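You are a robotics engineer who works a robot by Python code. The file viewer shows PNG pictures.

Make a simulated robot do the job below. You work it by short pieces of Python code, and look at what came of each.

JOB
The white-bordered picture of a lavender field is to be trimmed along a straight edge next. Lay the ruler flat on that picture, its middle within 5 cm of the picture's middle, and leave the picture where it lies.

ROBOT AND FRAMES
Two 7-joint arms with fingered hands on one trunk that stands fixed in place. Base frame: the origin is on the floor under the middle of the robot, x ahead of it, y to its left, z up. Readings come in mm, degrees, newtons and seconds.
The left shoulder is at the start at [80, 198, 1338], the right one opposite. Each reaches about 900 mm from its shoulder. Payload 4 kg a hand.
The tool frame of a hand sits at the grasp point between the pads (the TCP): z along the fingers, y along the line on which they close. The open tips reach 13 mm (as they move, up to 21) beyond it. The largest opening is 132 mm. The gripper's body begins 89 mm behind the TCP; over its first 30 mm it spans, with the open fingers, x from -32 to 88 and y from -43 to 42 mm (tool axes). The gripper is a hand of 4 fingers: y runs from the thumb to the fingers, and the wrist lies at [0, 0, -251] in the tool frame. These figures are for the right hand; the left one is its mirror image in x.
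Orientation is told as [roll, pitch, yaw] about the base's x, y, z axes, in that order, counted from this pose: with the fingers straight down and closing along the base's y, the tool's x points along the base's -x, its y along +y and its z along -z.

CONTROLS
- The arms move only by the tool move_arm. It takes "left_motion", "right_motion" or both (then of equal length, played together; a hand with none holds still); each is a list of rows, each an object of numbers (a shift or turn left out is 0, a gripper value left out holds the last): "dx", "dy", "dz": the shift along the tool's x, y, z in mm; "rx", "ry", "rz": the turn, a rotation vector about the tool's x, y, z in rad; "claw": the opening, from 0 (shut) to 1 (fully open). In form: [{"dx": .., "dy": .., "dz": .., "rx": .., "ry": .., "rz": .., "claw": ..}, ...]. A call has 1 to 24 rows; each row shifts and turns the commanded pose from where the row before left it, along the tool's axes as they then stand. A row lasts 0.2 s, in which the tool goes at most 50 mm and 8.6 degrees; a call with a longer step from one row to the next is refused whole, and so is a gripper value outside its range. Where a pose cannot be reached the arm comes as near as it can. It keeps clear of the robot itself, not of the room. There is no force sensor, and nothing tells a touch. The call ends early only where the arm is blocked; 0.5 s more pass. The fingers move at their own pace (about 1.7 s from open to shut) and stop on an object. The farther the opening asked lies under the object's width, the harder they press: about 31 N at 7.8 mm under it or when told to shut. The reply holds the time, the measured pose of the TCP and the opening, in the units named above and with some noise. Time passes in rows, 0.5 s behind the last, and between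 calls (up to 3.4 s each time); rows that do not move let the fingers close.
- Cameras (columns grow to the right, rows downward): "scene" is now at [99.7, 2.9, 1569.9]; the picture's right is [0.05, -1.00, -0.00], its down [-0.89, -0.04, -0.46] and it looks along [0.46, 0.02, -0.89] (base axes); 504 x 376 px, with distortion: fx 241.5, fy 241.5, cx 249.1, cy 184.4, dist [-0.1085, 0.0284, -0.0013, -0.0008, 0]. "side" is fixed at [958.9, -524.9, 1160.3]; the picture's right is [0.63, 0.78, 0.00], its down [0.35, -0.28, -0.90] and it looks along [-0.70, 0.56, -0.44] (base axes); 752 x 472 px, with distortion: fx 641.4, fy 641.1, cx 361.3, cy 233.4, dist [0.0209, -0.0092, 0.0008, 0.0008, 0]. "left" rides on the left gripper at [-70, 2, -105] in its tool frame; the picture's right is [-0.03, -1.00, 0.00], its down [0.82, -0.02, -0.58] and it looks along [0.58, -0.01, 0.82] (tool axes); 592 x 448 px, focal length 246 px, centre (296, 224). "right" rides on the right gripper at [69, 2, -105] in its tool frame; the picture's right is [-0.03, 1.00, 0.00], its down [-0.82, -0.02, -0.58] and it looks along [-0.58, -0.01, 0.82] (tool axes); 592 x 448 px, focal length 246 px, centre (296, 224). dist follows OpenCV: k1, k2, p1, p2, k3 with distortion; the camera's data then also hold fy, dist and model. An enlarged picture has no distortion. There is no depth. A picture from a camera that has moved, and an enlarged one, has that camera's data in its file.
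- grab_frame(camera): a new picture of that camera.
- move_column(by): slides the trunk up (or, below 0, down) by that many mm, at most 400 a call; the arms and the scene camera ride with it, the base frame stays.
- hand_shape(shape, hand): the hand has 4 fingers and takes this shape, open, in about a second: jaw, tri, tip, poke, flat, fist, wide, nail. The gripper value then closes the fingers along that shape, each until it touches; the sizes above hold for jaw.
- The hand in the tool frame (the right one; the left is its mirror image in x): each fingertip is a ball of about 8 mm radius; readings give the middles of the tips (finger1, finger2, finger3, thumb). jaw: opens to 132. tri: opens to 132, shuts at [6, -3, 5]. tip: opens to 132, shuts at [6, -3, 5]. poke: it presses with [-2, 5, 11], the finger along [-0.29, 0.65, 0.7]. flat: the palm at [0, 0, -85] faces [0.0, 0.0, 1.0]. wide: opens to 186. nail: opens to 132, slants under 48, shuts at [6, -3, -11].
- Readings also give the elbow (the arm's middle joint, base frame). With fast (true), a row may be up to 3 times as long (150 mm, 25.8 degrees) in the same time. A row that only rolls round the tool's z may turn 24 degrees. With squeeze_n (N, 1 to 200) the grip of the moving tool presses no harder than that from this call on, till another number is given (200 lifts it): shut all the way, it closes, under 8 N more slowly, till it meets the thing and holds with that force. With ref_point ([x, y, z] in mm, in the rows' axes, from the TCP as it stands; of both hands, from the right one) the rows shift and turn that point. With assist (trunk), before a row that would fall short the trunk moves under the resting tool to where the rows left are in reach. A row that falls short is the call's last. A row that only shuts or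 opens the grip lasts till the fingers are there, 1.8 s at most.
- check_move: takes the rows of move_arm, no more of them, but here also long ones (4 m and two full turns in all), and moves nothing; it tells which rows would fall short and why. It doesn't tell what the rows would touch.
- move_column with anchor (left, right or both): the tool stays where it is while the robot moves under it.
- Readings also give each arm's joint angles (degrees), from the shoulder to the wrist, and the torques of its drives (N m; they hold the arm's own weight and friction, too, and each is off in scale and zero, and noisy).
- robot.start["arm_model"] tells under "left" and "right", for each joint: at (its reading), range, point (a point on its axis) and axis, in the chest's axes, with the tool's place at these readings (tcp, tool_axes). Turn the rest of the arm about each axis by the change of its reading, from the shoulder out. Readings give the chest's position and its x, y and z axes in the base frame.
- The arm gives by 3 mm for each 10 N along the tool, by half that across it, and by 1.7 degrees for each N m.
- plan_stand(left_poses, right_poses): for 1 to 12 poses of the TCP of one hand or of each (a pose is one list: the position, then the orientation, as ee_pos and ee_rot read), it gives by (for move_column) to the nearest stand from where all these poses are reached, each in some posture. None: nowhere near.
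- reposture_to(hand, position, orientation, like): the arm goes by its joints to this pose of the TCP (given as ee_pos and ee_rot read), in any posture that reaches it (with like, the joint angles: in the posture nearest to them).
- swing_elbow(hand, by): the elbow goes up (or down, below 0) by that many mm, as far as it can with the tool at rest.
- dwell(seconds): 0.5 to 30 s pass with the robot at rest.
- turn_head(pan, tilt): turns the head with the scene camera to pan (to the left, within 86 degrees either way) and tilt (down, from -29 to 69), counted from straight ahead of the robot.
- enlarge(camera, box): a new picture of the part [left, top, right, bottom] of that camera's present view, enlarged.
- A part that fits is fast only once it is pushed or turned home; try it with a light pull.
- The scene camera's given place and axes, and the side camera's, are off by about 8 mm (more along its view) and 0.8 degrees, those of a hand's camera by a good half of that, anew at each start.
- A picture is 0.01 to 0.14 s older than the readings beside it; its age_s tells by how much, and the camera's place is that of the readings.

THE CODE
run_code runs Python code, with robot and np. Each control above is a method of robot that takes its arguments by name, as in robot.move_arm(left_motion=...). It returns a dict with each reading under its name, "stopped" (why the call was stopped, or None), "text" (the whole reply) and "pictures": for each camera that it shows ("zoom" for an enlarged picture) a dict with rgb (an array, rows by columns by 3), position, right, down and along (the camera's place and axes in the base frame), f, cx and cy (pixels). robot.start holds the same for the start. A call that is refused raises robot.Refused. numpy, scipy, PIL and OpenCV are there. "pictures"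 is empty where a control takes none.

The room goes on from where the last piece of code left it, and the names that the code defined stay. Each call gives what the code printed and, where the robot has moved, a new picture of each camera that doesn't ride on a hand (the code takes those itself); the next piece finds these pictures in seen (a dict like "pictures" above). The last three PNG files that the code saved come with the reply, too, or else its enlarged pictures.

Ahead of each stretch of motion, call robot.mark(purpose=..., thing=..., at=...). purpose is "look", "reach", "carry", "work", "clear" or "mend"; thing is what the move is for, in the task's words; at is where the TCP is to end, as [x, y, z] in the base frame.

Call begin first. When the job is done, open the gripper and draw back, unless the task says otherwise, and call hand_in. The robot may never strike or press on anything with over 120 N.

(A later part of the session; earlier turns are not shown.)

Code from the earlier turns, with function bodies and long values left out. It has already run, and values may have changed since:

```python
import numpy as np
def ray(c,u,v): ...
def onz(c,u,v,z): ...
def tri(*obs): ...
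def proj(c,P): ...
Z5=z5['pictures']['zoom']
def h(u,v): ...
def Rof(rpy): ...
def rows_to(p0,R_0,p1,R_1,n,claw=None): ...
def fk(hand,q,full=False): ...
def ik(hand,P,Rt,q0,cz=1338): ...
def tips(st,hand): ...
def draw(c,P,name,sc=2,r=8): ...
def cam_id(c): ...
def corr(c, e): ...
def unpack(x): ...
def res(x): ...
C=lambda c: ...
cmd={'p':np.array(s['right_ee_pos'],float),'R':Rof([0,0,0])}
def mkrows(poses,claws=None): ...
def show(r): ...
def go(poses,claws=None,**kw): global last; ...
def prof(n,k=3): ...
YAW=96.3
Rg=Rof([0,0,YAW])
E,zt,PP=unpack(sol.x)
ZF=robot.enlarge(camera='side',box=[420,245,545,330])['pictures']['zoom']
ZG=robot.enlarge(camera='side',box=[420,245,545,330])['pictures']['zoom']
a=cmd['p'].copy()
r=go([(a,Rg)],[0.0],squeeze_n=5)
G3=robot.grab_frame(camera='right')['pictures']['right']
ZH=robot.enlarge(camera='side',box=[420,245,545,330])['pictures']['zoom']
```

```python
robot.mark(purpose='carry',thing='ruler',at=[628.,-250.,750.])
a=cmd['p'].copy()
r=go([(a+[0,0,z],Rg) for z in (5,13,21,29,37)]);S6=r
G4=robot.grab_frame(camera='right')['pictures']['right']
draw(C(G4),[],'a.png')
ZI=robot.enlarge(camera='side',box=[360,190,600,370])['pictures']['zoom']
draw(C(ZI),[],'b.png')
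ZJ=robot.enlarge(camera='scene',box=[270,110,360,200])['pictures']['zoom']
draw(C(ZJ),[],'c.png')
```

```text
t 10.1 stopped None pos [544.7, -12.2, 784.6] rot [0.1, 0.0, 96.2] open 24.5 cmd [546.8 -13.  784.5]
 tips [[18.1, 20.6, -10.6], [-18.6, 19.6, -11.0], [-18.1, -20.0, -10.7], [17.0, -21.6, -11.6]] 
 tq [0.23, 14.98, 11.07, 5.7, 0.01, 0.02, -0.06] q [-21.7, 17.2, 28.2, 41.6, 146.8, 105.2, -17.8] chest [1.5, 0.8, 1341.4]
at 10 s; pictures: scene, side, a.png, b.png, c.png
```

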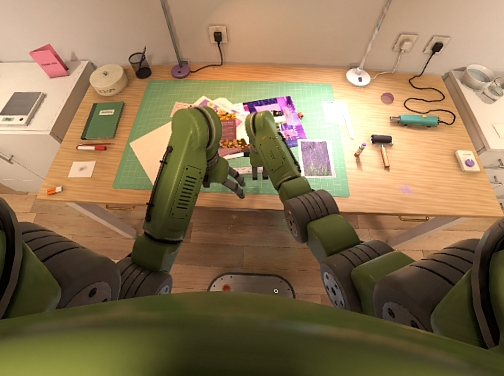

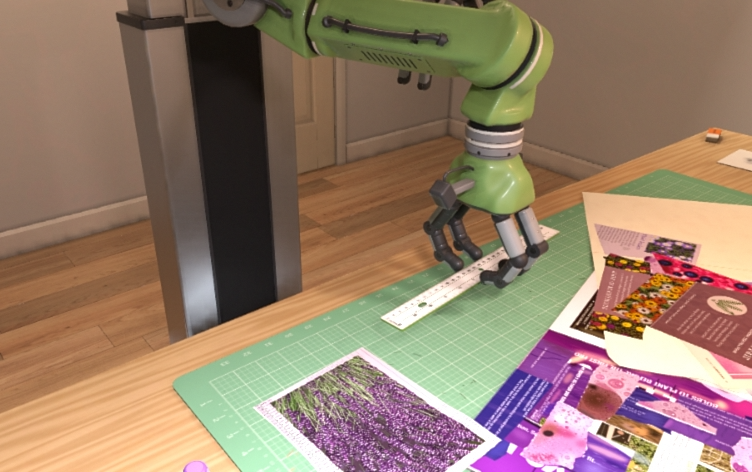

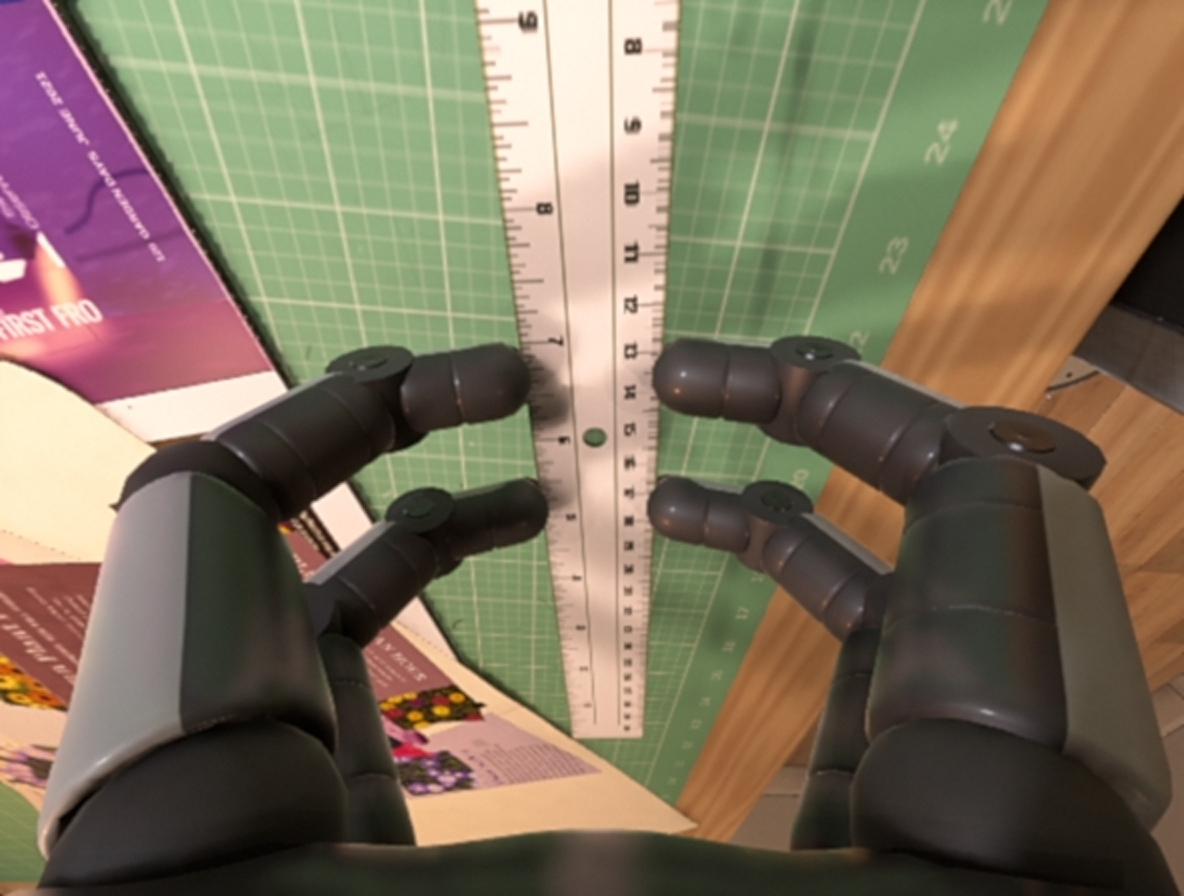

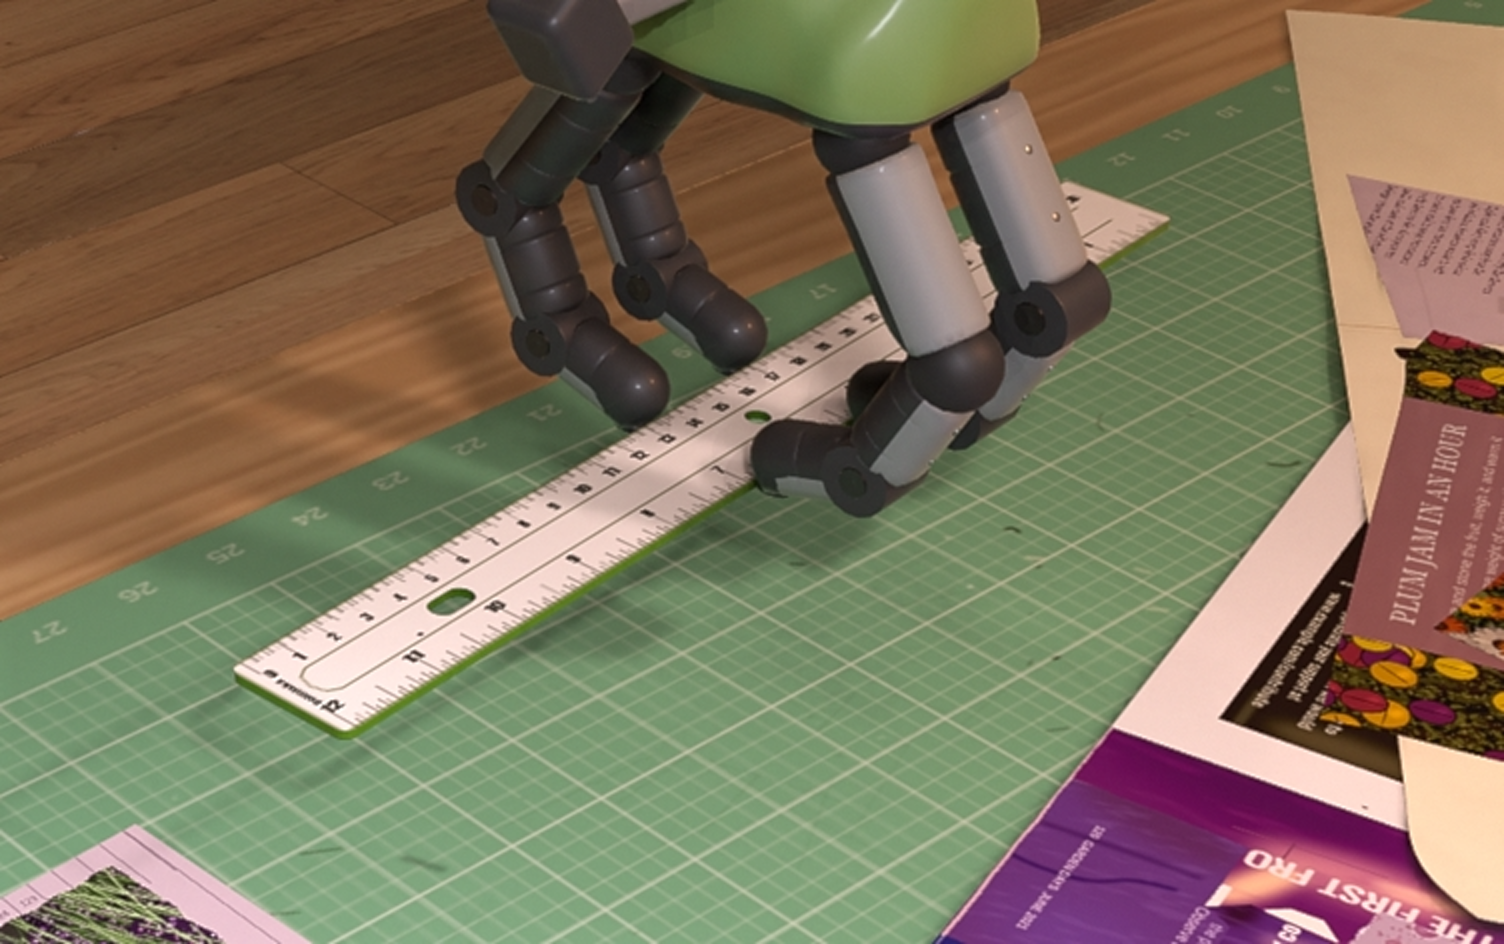

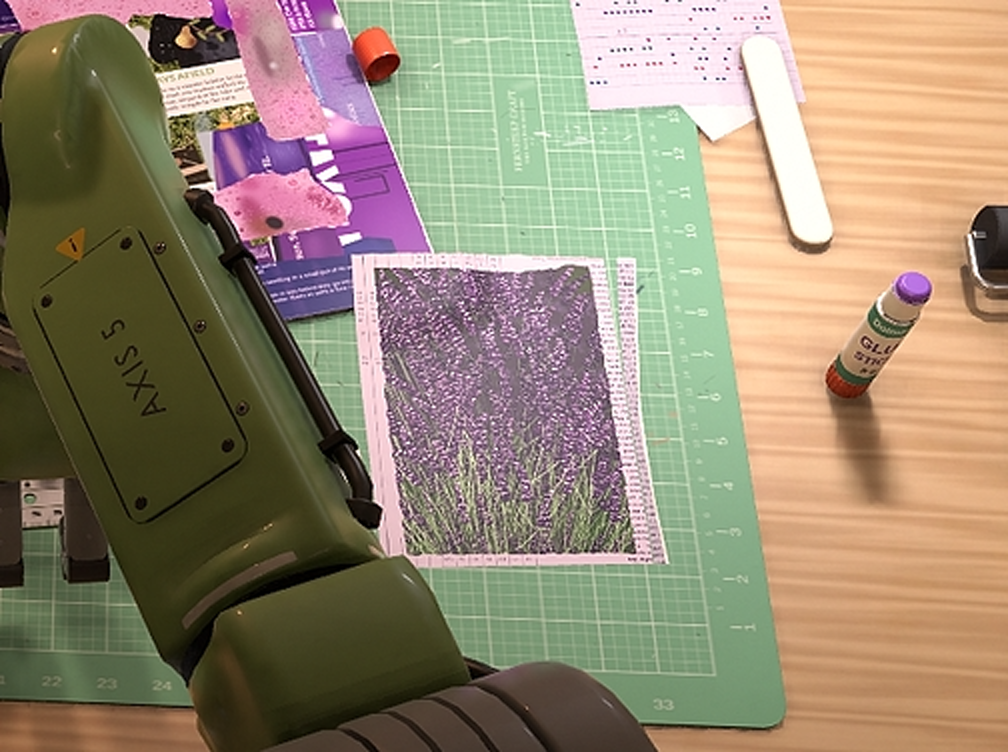

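```python
print('mag edge',[onz(C(ZJ),*h(u,v),zt+2) for u,v in ((434,252),(334,0),(290,320),(355,311))])
print('mag edge (hand cam)',[onz(C(Z5),*h(u,v),zt+2) for u,v in ((727,586),(815,843),(838,525),(1135,480))])
print('pic',[onz(C(ZJ),*h(u,v),zt) for u,v in ((352,254),(636,257),(669,564),(604,258))])
print('mat edge',[onz(C(ZJ),*h(u,v),zt) for u,v in ((400,715),(750,728))])
print('paper',[onz(C(ZJ),*h(u,v),zt) for u,v in ((590,108),)])
for nm,ob in dict(end1=[(C(G4),*h(574,737)),(C(ZI),*h(1171,218))],end2=[(C(G4),*h(642,737)),(C(ZI),*h(1066,181))],hole=[(C(G4),*h(595,437)),(C(ZI),*h(757,415))]).items():
    print(nm,tri(*ob))
for nm,ob in dict(hole=[(C(G3),*h(595,438)),(C(ZH),*h(716,567))]).items(): print(nm,tri(*ob))
zz=robot.enlarge(camera='side',box=[420,392,545,472])['pictures']['zoom']
draw(zz,[],'a.png')
```

```text
mag edge [array([ 717.5, -215.3,  753.6]), array([ 884.9, -170.9,  753.6]), array([ 672.4, -140.5,  753.6]), array([ 679.3, -173.3,  753.6])]
mag edge (hand cam) [array([ 719.5, -214.3,  753.6]), array([ 963.7, -150.1,  753.6]), array([ 678.8, -171.8,  753.6]), array([653.9, -59.1, 753.6])]
pic [array([ 715.9, -173.8,  751.6]), array([ 720.4, -318.8,  751.6]), array([ 543. , -315.5,  751.6]), array([ 719. , -302.4,  751.6])]
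mat edge [array([ 459.6, -184.4,  751.6]), array([ 460.2, -342.6,  751.6])]
paper [array([ 816.9, -304.7,  751.6])]
end1 (array([538.1, 146.8, 785.8]), [0.1, 0.1])
end2 (array([508.9, 143.1, 786.2]), [0.1, 0.1])
hole (array([542.6, -11.2, 788.1]), [0.3, 0.3])
hole (array([545.2, -12.4, 753.2]), [0.1, 0.1])
at 10 s; pictures: a.png
```

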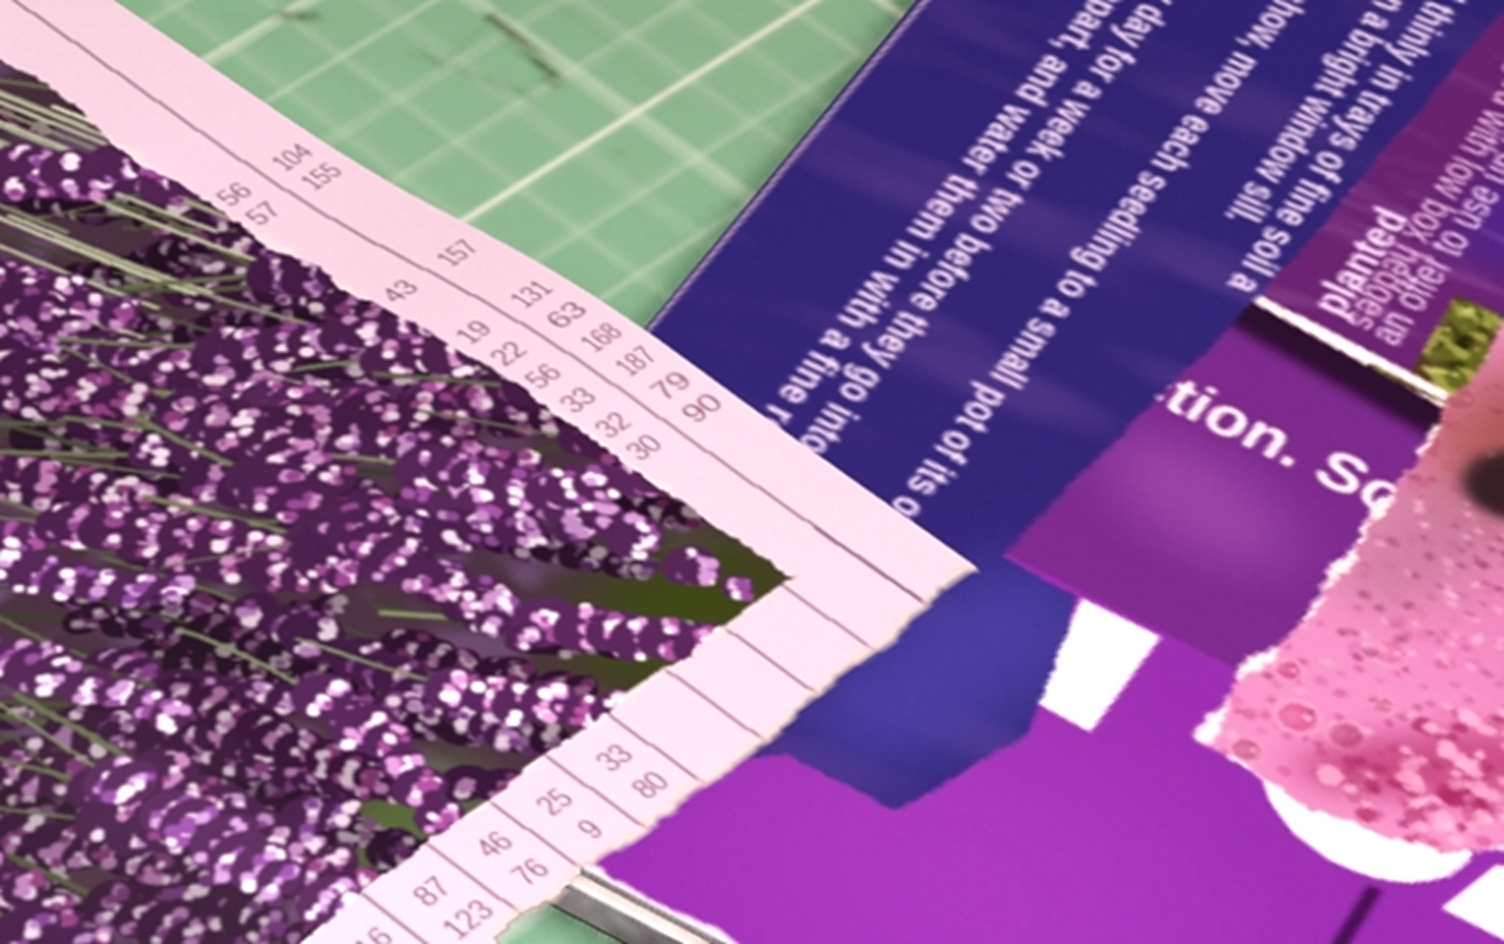

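```python
a=cmd['p'].copy();b=np.array([629.,-262.,762.]);Y2=2.5
u=prof(18,3)
zs=np.interp(np.arange(1,22),[0,2,4,12,15,18,20,21],[a[2],795,800,800,792,775,765,762])
u=np.r_[u,1,1,1]
poses=[(np.r_[(a+(b-a)*t)[:2],z],Rof([0,0,YAW+(Y2-YAW)*t])) for t,z in zip(u,zs)]
ck=robot.check_move(right_motion=mkrows(poses))['text'];print(ck)
assert 'every row is in reach' in ck
robot.mark(purpose='carry',thing='ruler',at=[629.,-262.,750.])
r=go(poses);S7=r;Rp=Rof([0,0,Y2])
G5=robot.grab_frame(camera='right')['pictures']['right']
draw(C(G5),[],'a.png')
ZK=robot.enlarge(camera='side',box=[230,300,520,472])['pictures']['zoom']
draw(C(ZK),[],'b.png')
```

```text
every row is in reach
right fingertips at the last pose, as now bent (base frame): [[609.0, -243.0, 773.0], [645.0, -241.0, 773.0], [647.0, -281.0, 773.0], [611.0, -284.0, 773.0]]
t 15.3 stopped None pos [629.7, -262.0, 759.9] rot [0.1, -0.1, 2.8] open 24.3 cmd [ 629. -262.  762.]
 tips [[18.4, 19.2, -11.0], [-18.6, 19.6, -11.0], [-18.1, -20.0, -10.7], [17.0, -21.6, -11.6]] 
 tq [-0.3, 18.33, 10.95, 5.68, -0.1, 0.12, -0.03] q [6.7, 45.5, 1.8, 26.3, 154.4, 87.3, 55.1] chest [2.9, -1.5, 1339.0]
at 15 s; pictures: scene, side, a.png, b.png
```

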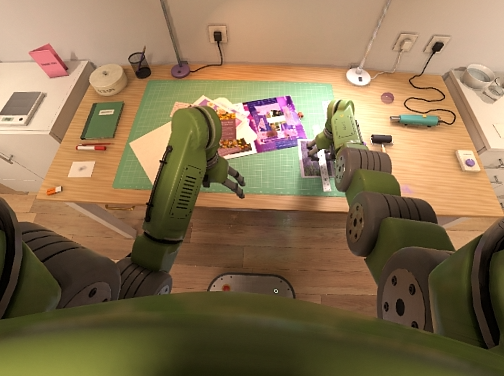

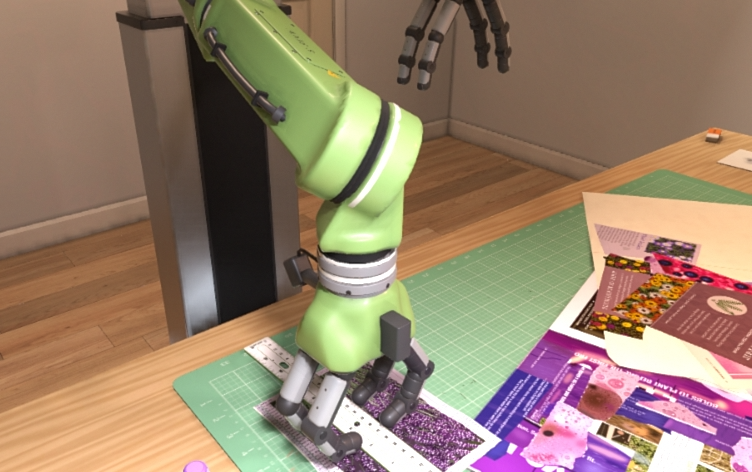

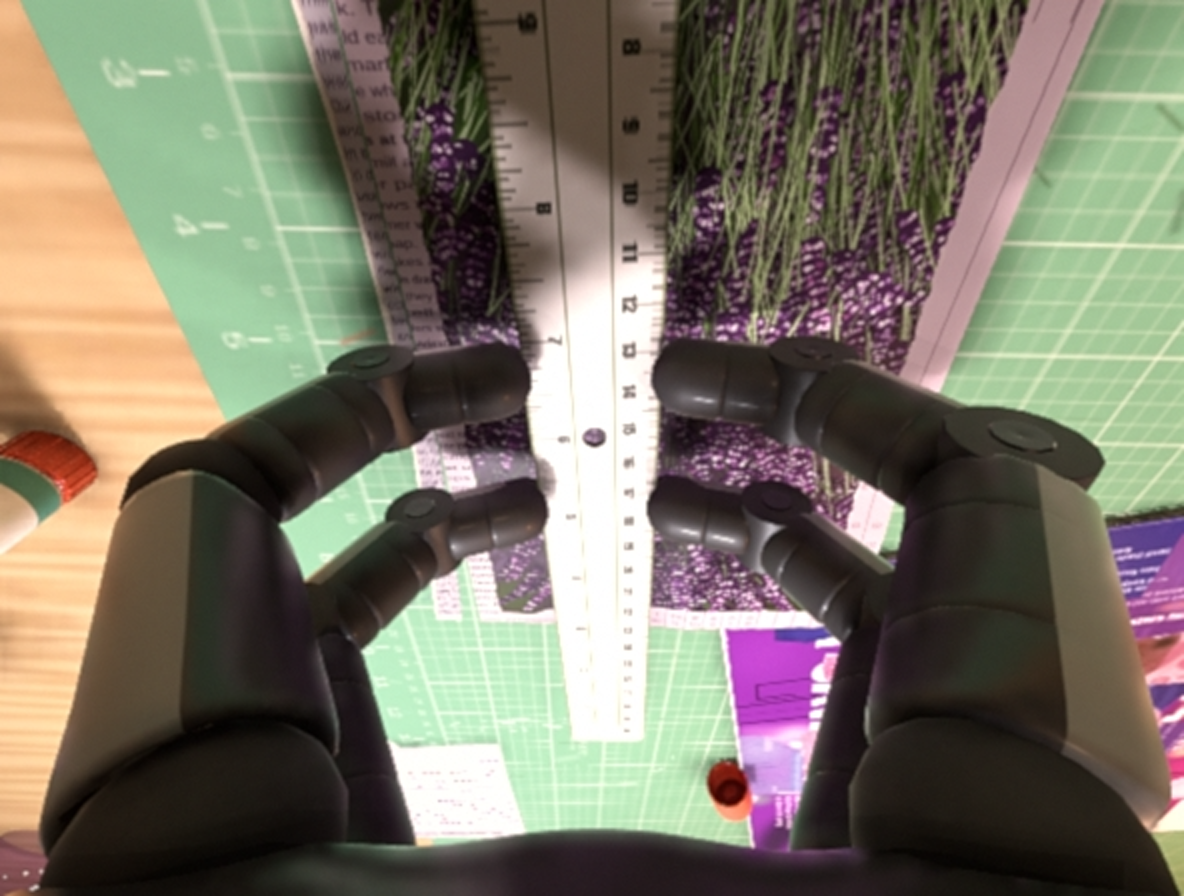

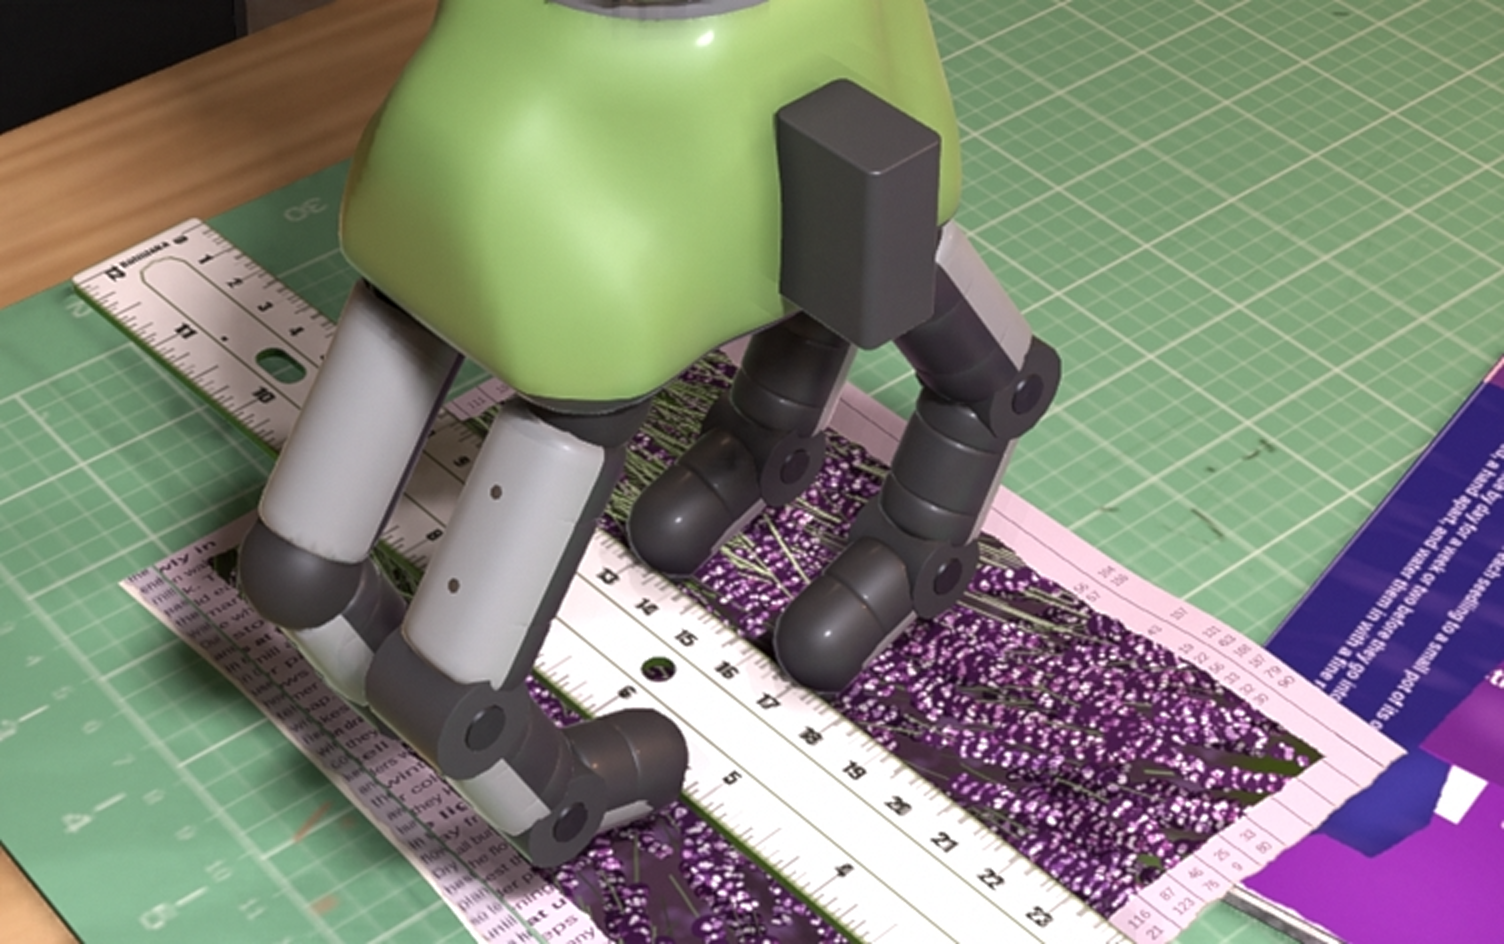

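```python
print('hole',tri((C(G5),*h(594,437)),(C(ZK),*h(659,669))))
a=cmd['p'].copy()
r=go([(np.r_[a[:2],z],Rp) for z in (757.5,754,752.2)]);S8=r
G6=robot.grab_frame(camera='right')['pictures']['right']
draw(C(G6),[],'a.png')
ZL=robot.enlarge(camera='side',box=[230,335,430,472])['pictures']['zoom']
draw(C(ZL),[],'b.png')
```

```text
hole (array([ 629.7, -262.7,  764.4]), [0.0, 0.0])
t 16.2 stopped None pos [628.1, -262.8, 752.1] rot [0.1, -0.1, 2.8] open 24.3 cmd [ 629.  -262.   752.2]
 tips [[18.4, 19.2, -11.0], [-18.6, 19.6, -11.0], [-18.1, -20.0, -10.7], [17.0, -21.6, -11.6]] 
 tq [0.47, 18.41, 10.43, 5.29, -0.03, 0.11, -0.01] q [6.7, 49.0, -2.0, 23.5, 155.9, 83.4, 56.5] chest [2.9, -1.5, 1339.0]
at 16 s; pictures: scene, side, a.png, b.png
```

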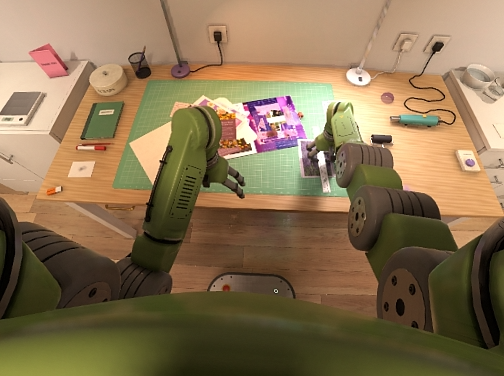

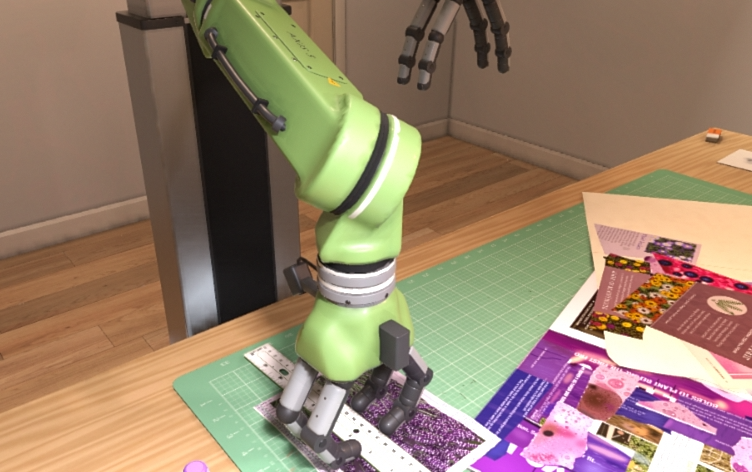

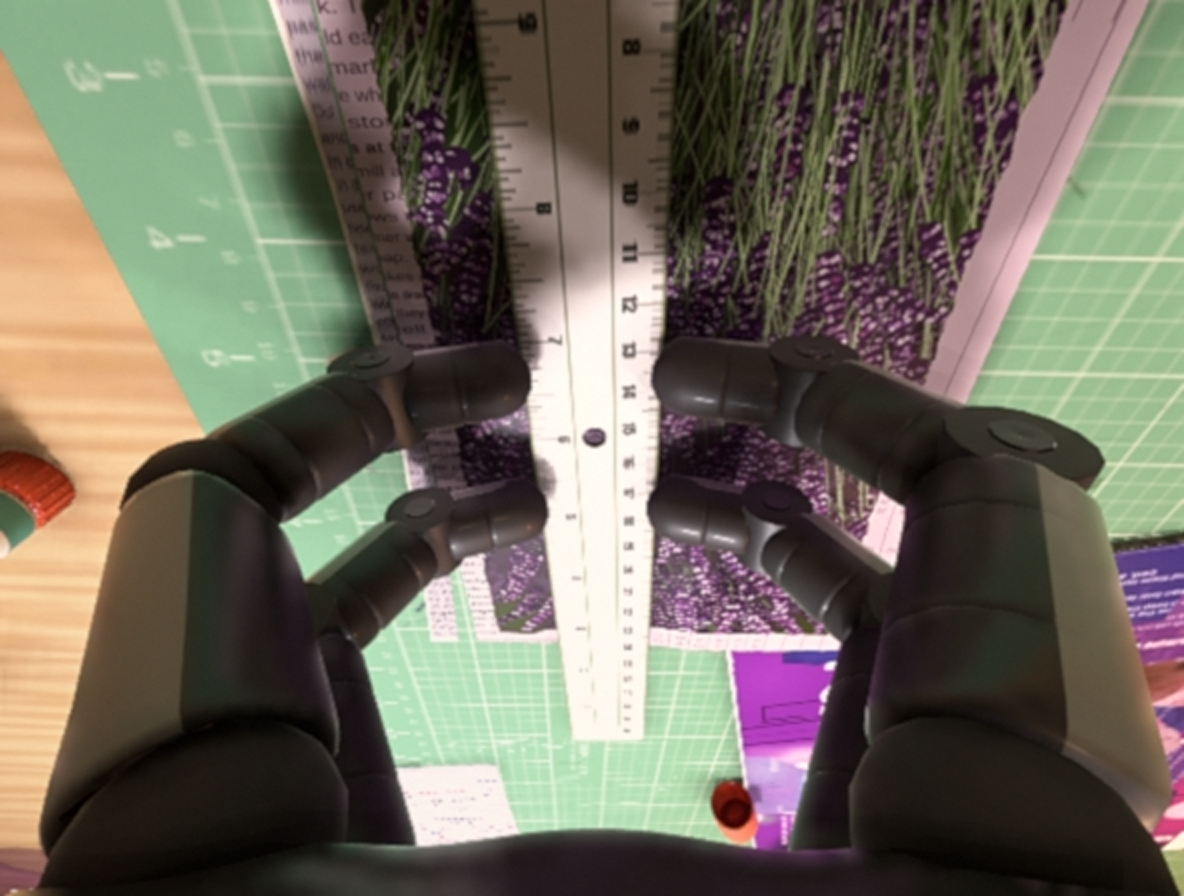

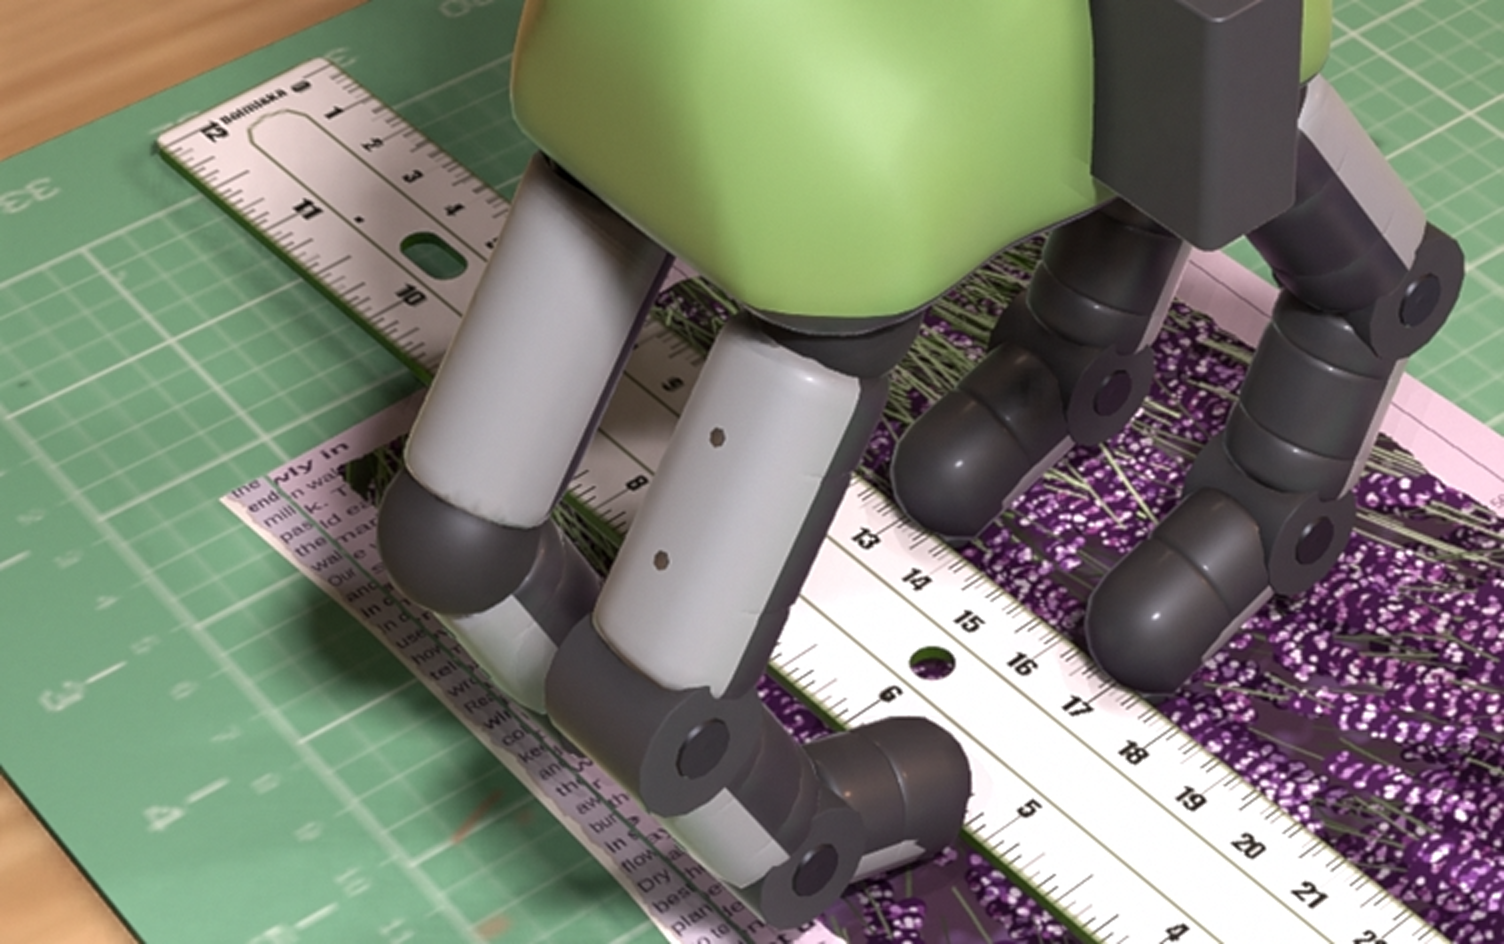

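```python
a=cmd['p'].copy();b=np.r_[a[:2],750.4]
r=go([(b,Rp)])
robot.mark(purpose='clear',thing='ruler',at=[629.,-262.,750.4])
r=go([(b,Rp)],[42/132]);S9=r
G7=robot.grab_frame(camera='right')['pictures']['right']
draw(C(G7),[],'a.png')
ZM=robot.enlarge(camera='side',box=[230,335,430,472])['pictures']['zoom']
draw(C(ZM),[],'b.png')
```

```text
t 16.9 stopped None pos [628.5, -262.5, 750.6] rot [0.0, -0.1, 2.9] open 24.2 cmd [ 629.  -262.   750.4]
 tips [[18.4, 19.2, -11.0], [-18.6, 19.6, -11.0], [-18.1, -20.0, -10.7], [17.0, -21.6, -11.6]] 
 tq [0.39, 17.74, 10.69, 4.83, -0.04, 0.14, -0.03] q [6.8, 49.7, -2.7, 22.9, 156.2, 82.5, 56.8] chest [2.7, -0.2, 1338.5]
t 18.1 stopped None pos [628.2, -262.5, 750.4] rot [0.0, -0.1, 2.8] open 39.1 cmd [ 629.  -262.   750.4]
 tips [[18.6, 29.0, -11.2], [-17.8, 29.4, -10.8], [-18.2, -29.3, -10.6], [19.0, -29.2, -11.5]] 
 tq [-0.22, 18.4, 10.48, 5.28, 0.02, 0.14, -0.01] q [6.8, 49.7, -2.7, 22.8, 156.2, 82.5, 56.8] chest [2.7, -0.3, 1338.6]
at 18 s; pictures: scene, side, a.png, b.png
```

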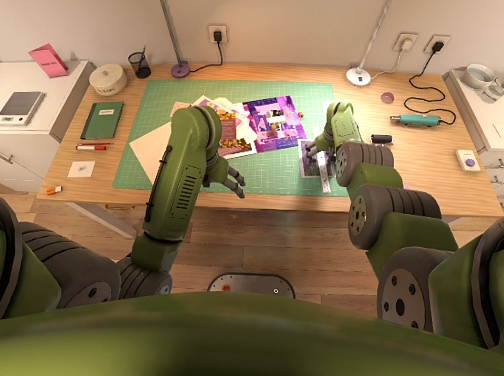

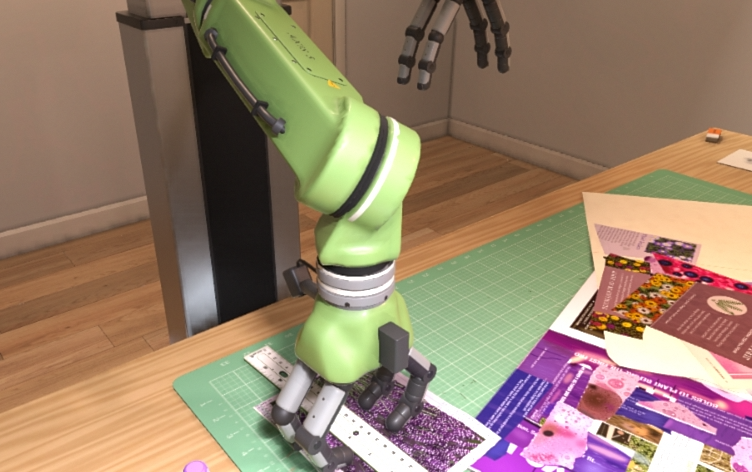

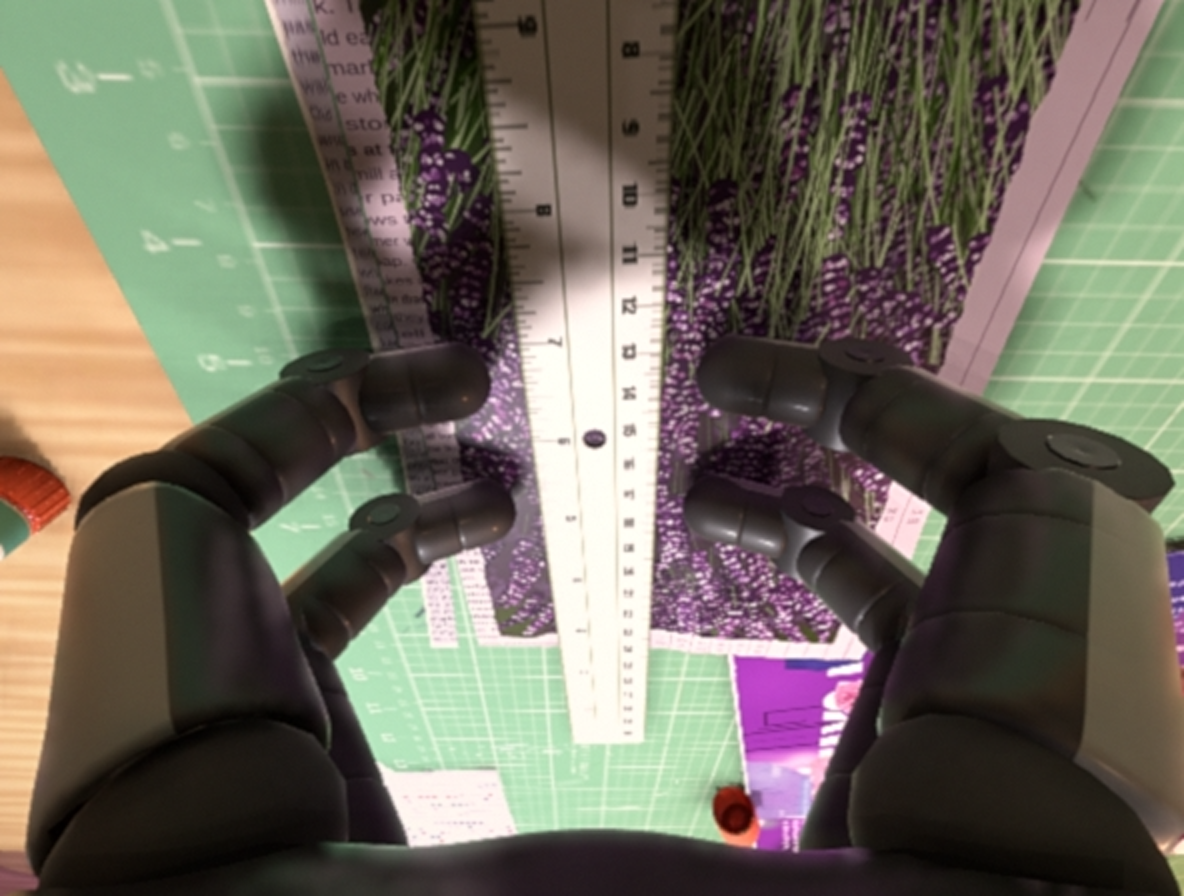

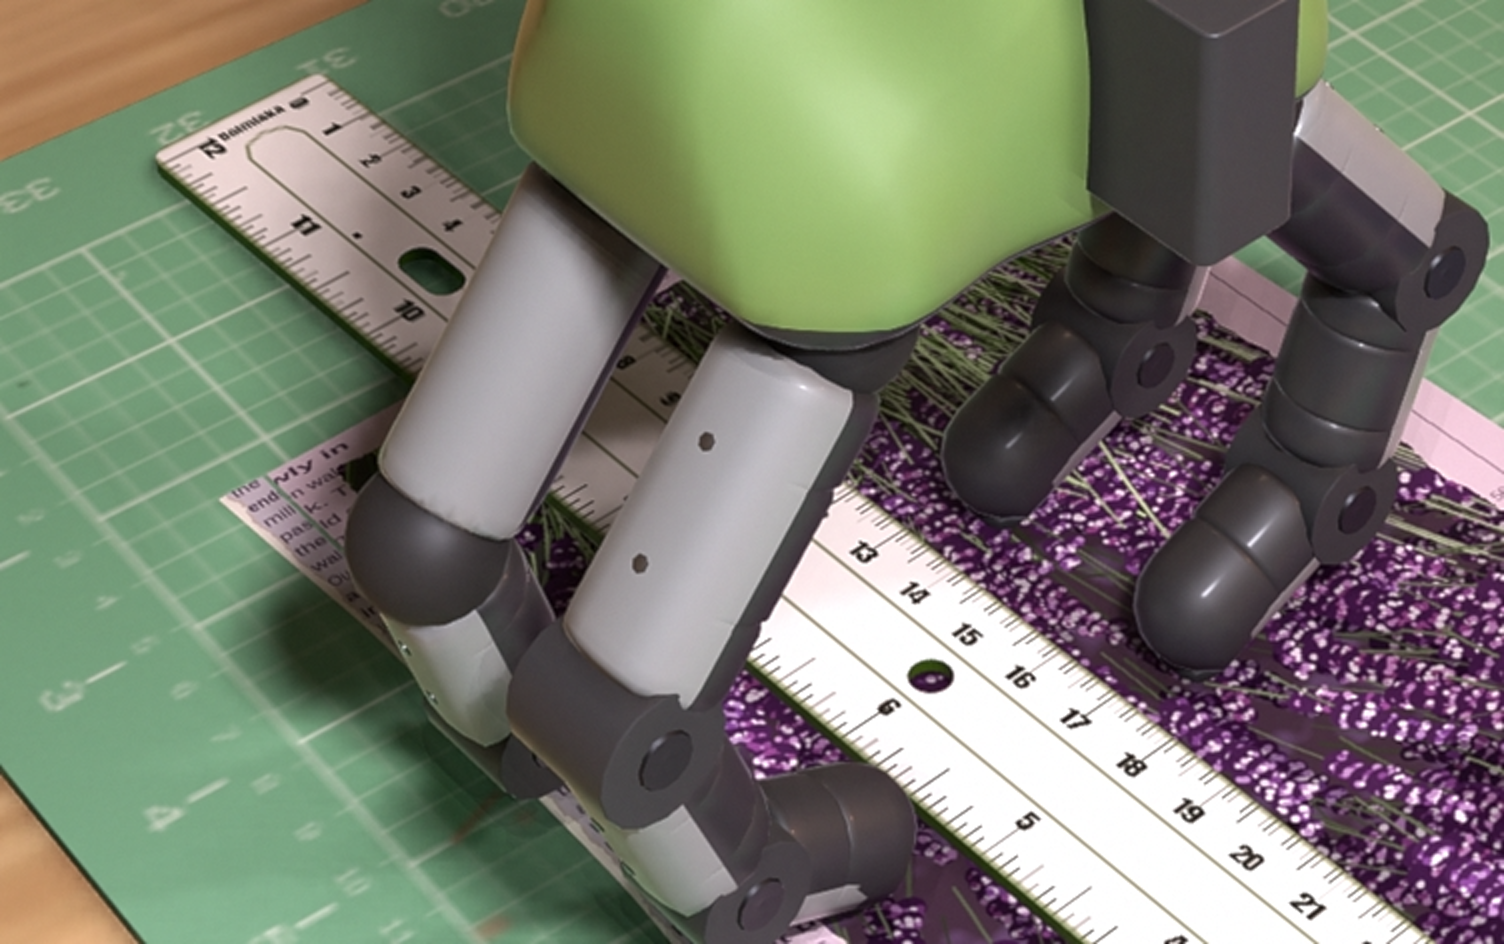

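```python
a=cmd['p'].copy()
path=[(0,0,6),(0,0,18),(0,0,36),(-5,0,58),(-18,-1,82),(-40,-3,105),(-68,-5,125),(-98,-7,141),(-126,-9,153),(-148,-10,161),(-162,-11,165),(-168,-11,167)]
poses=[(a+np.array(d),Rp) for d in path]
claws=[None,None,None]+[1.0]*9
robot.mark(purpose='clear',thing='ruler',at=[float(v) for v in poses[-1][0]])
r=go(poses,claws,squeeze_n=200)
ZN=robot.enlarge(camera='side',box=[230,320,520,472])['pictures']['zoom']
draw(ZN,[],'a.png')
ZO=robot.enlarge(camera='scene',box=[270,110,380,200])['pictures']['zoom']
draw(ZO,[],'b.png')
G8=robot.grab_frame(camera='right')['pictures']['right']
draw(G8,[],'c.png')
```

```text
t 21.5 stopped None pos [460.7, -273.5, 915.0] rot [0.0, -0.1, 2.8] open 131.5 cmd [ 461.  -273.   917.4]
 tips [[18.2, 73.9, 4.5], [-18.2, 73.2, 5.5], [-17.8, -73.9, 5.3], [18.9, -74.3, 4.7]] 
 tq [0.18, 8.98, 10.42, 5.4, 0.01, 0.03, 0.01] q [11.2, -18.7, 63.6, 66.9, 121.7, 145.6, 17.8] chest [1.7, -0.3, 1341.2]
at 22 s; pictures: scene, side, a.png, b.png, c.png
```

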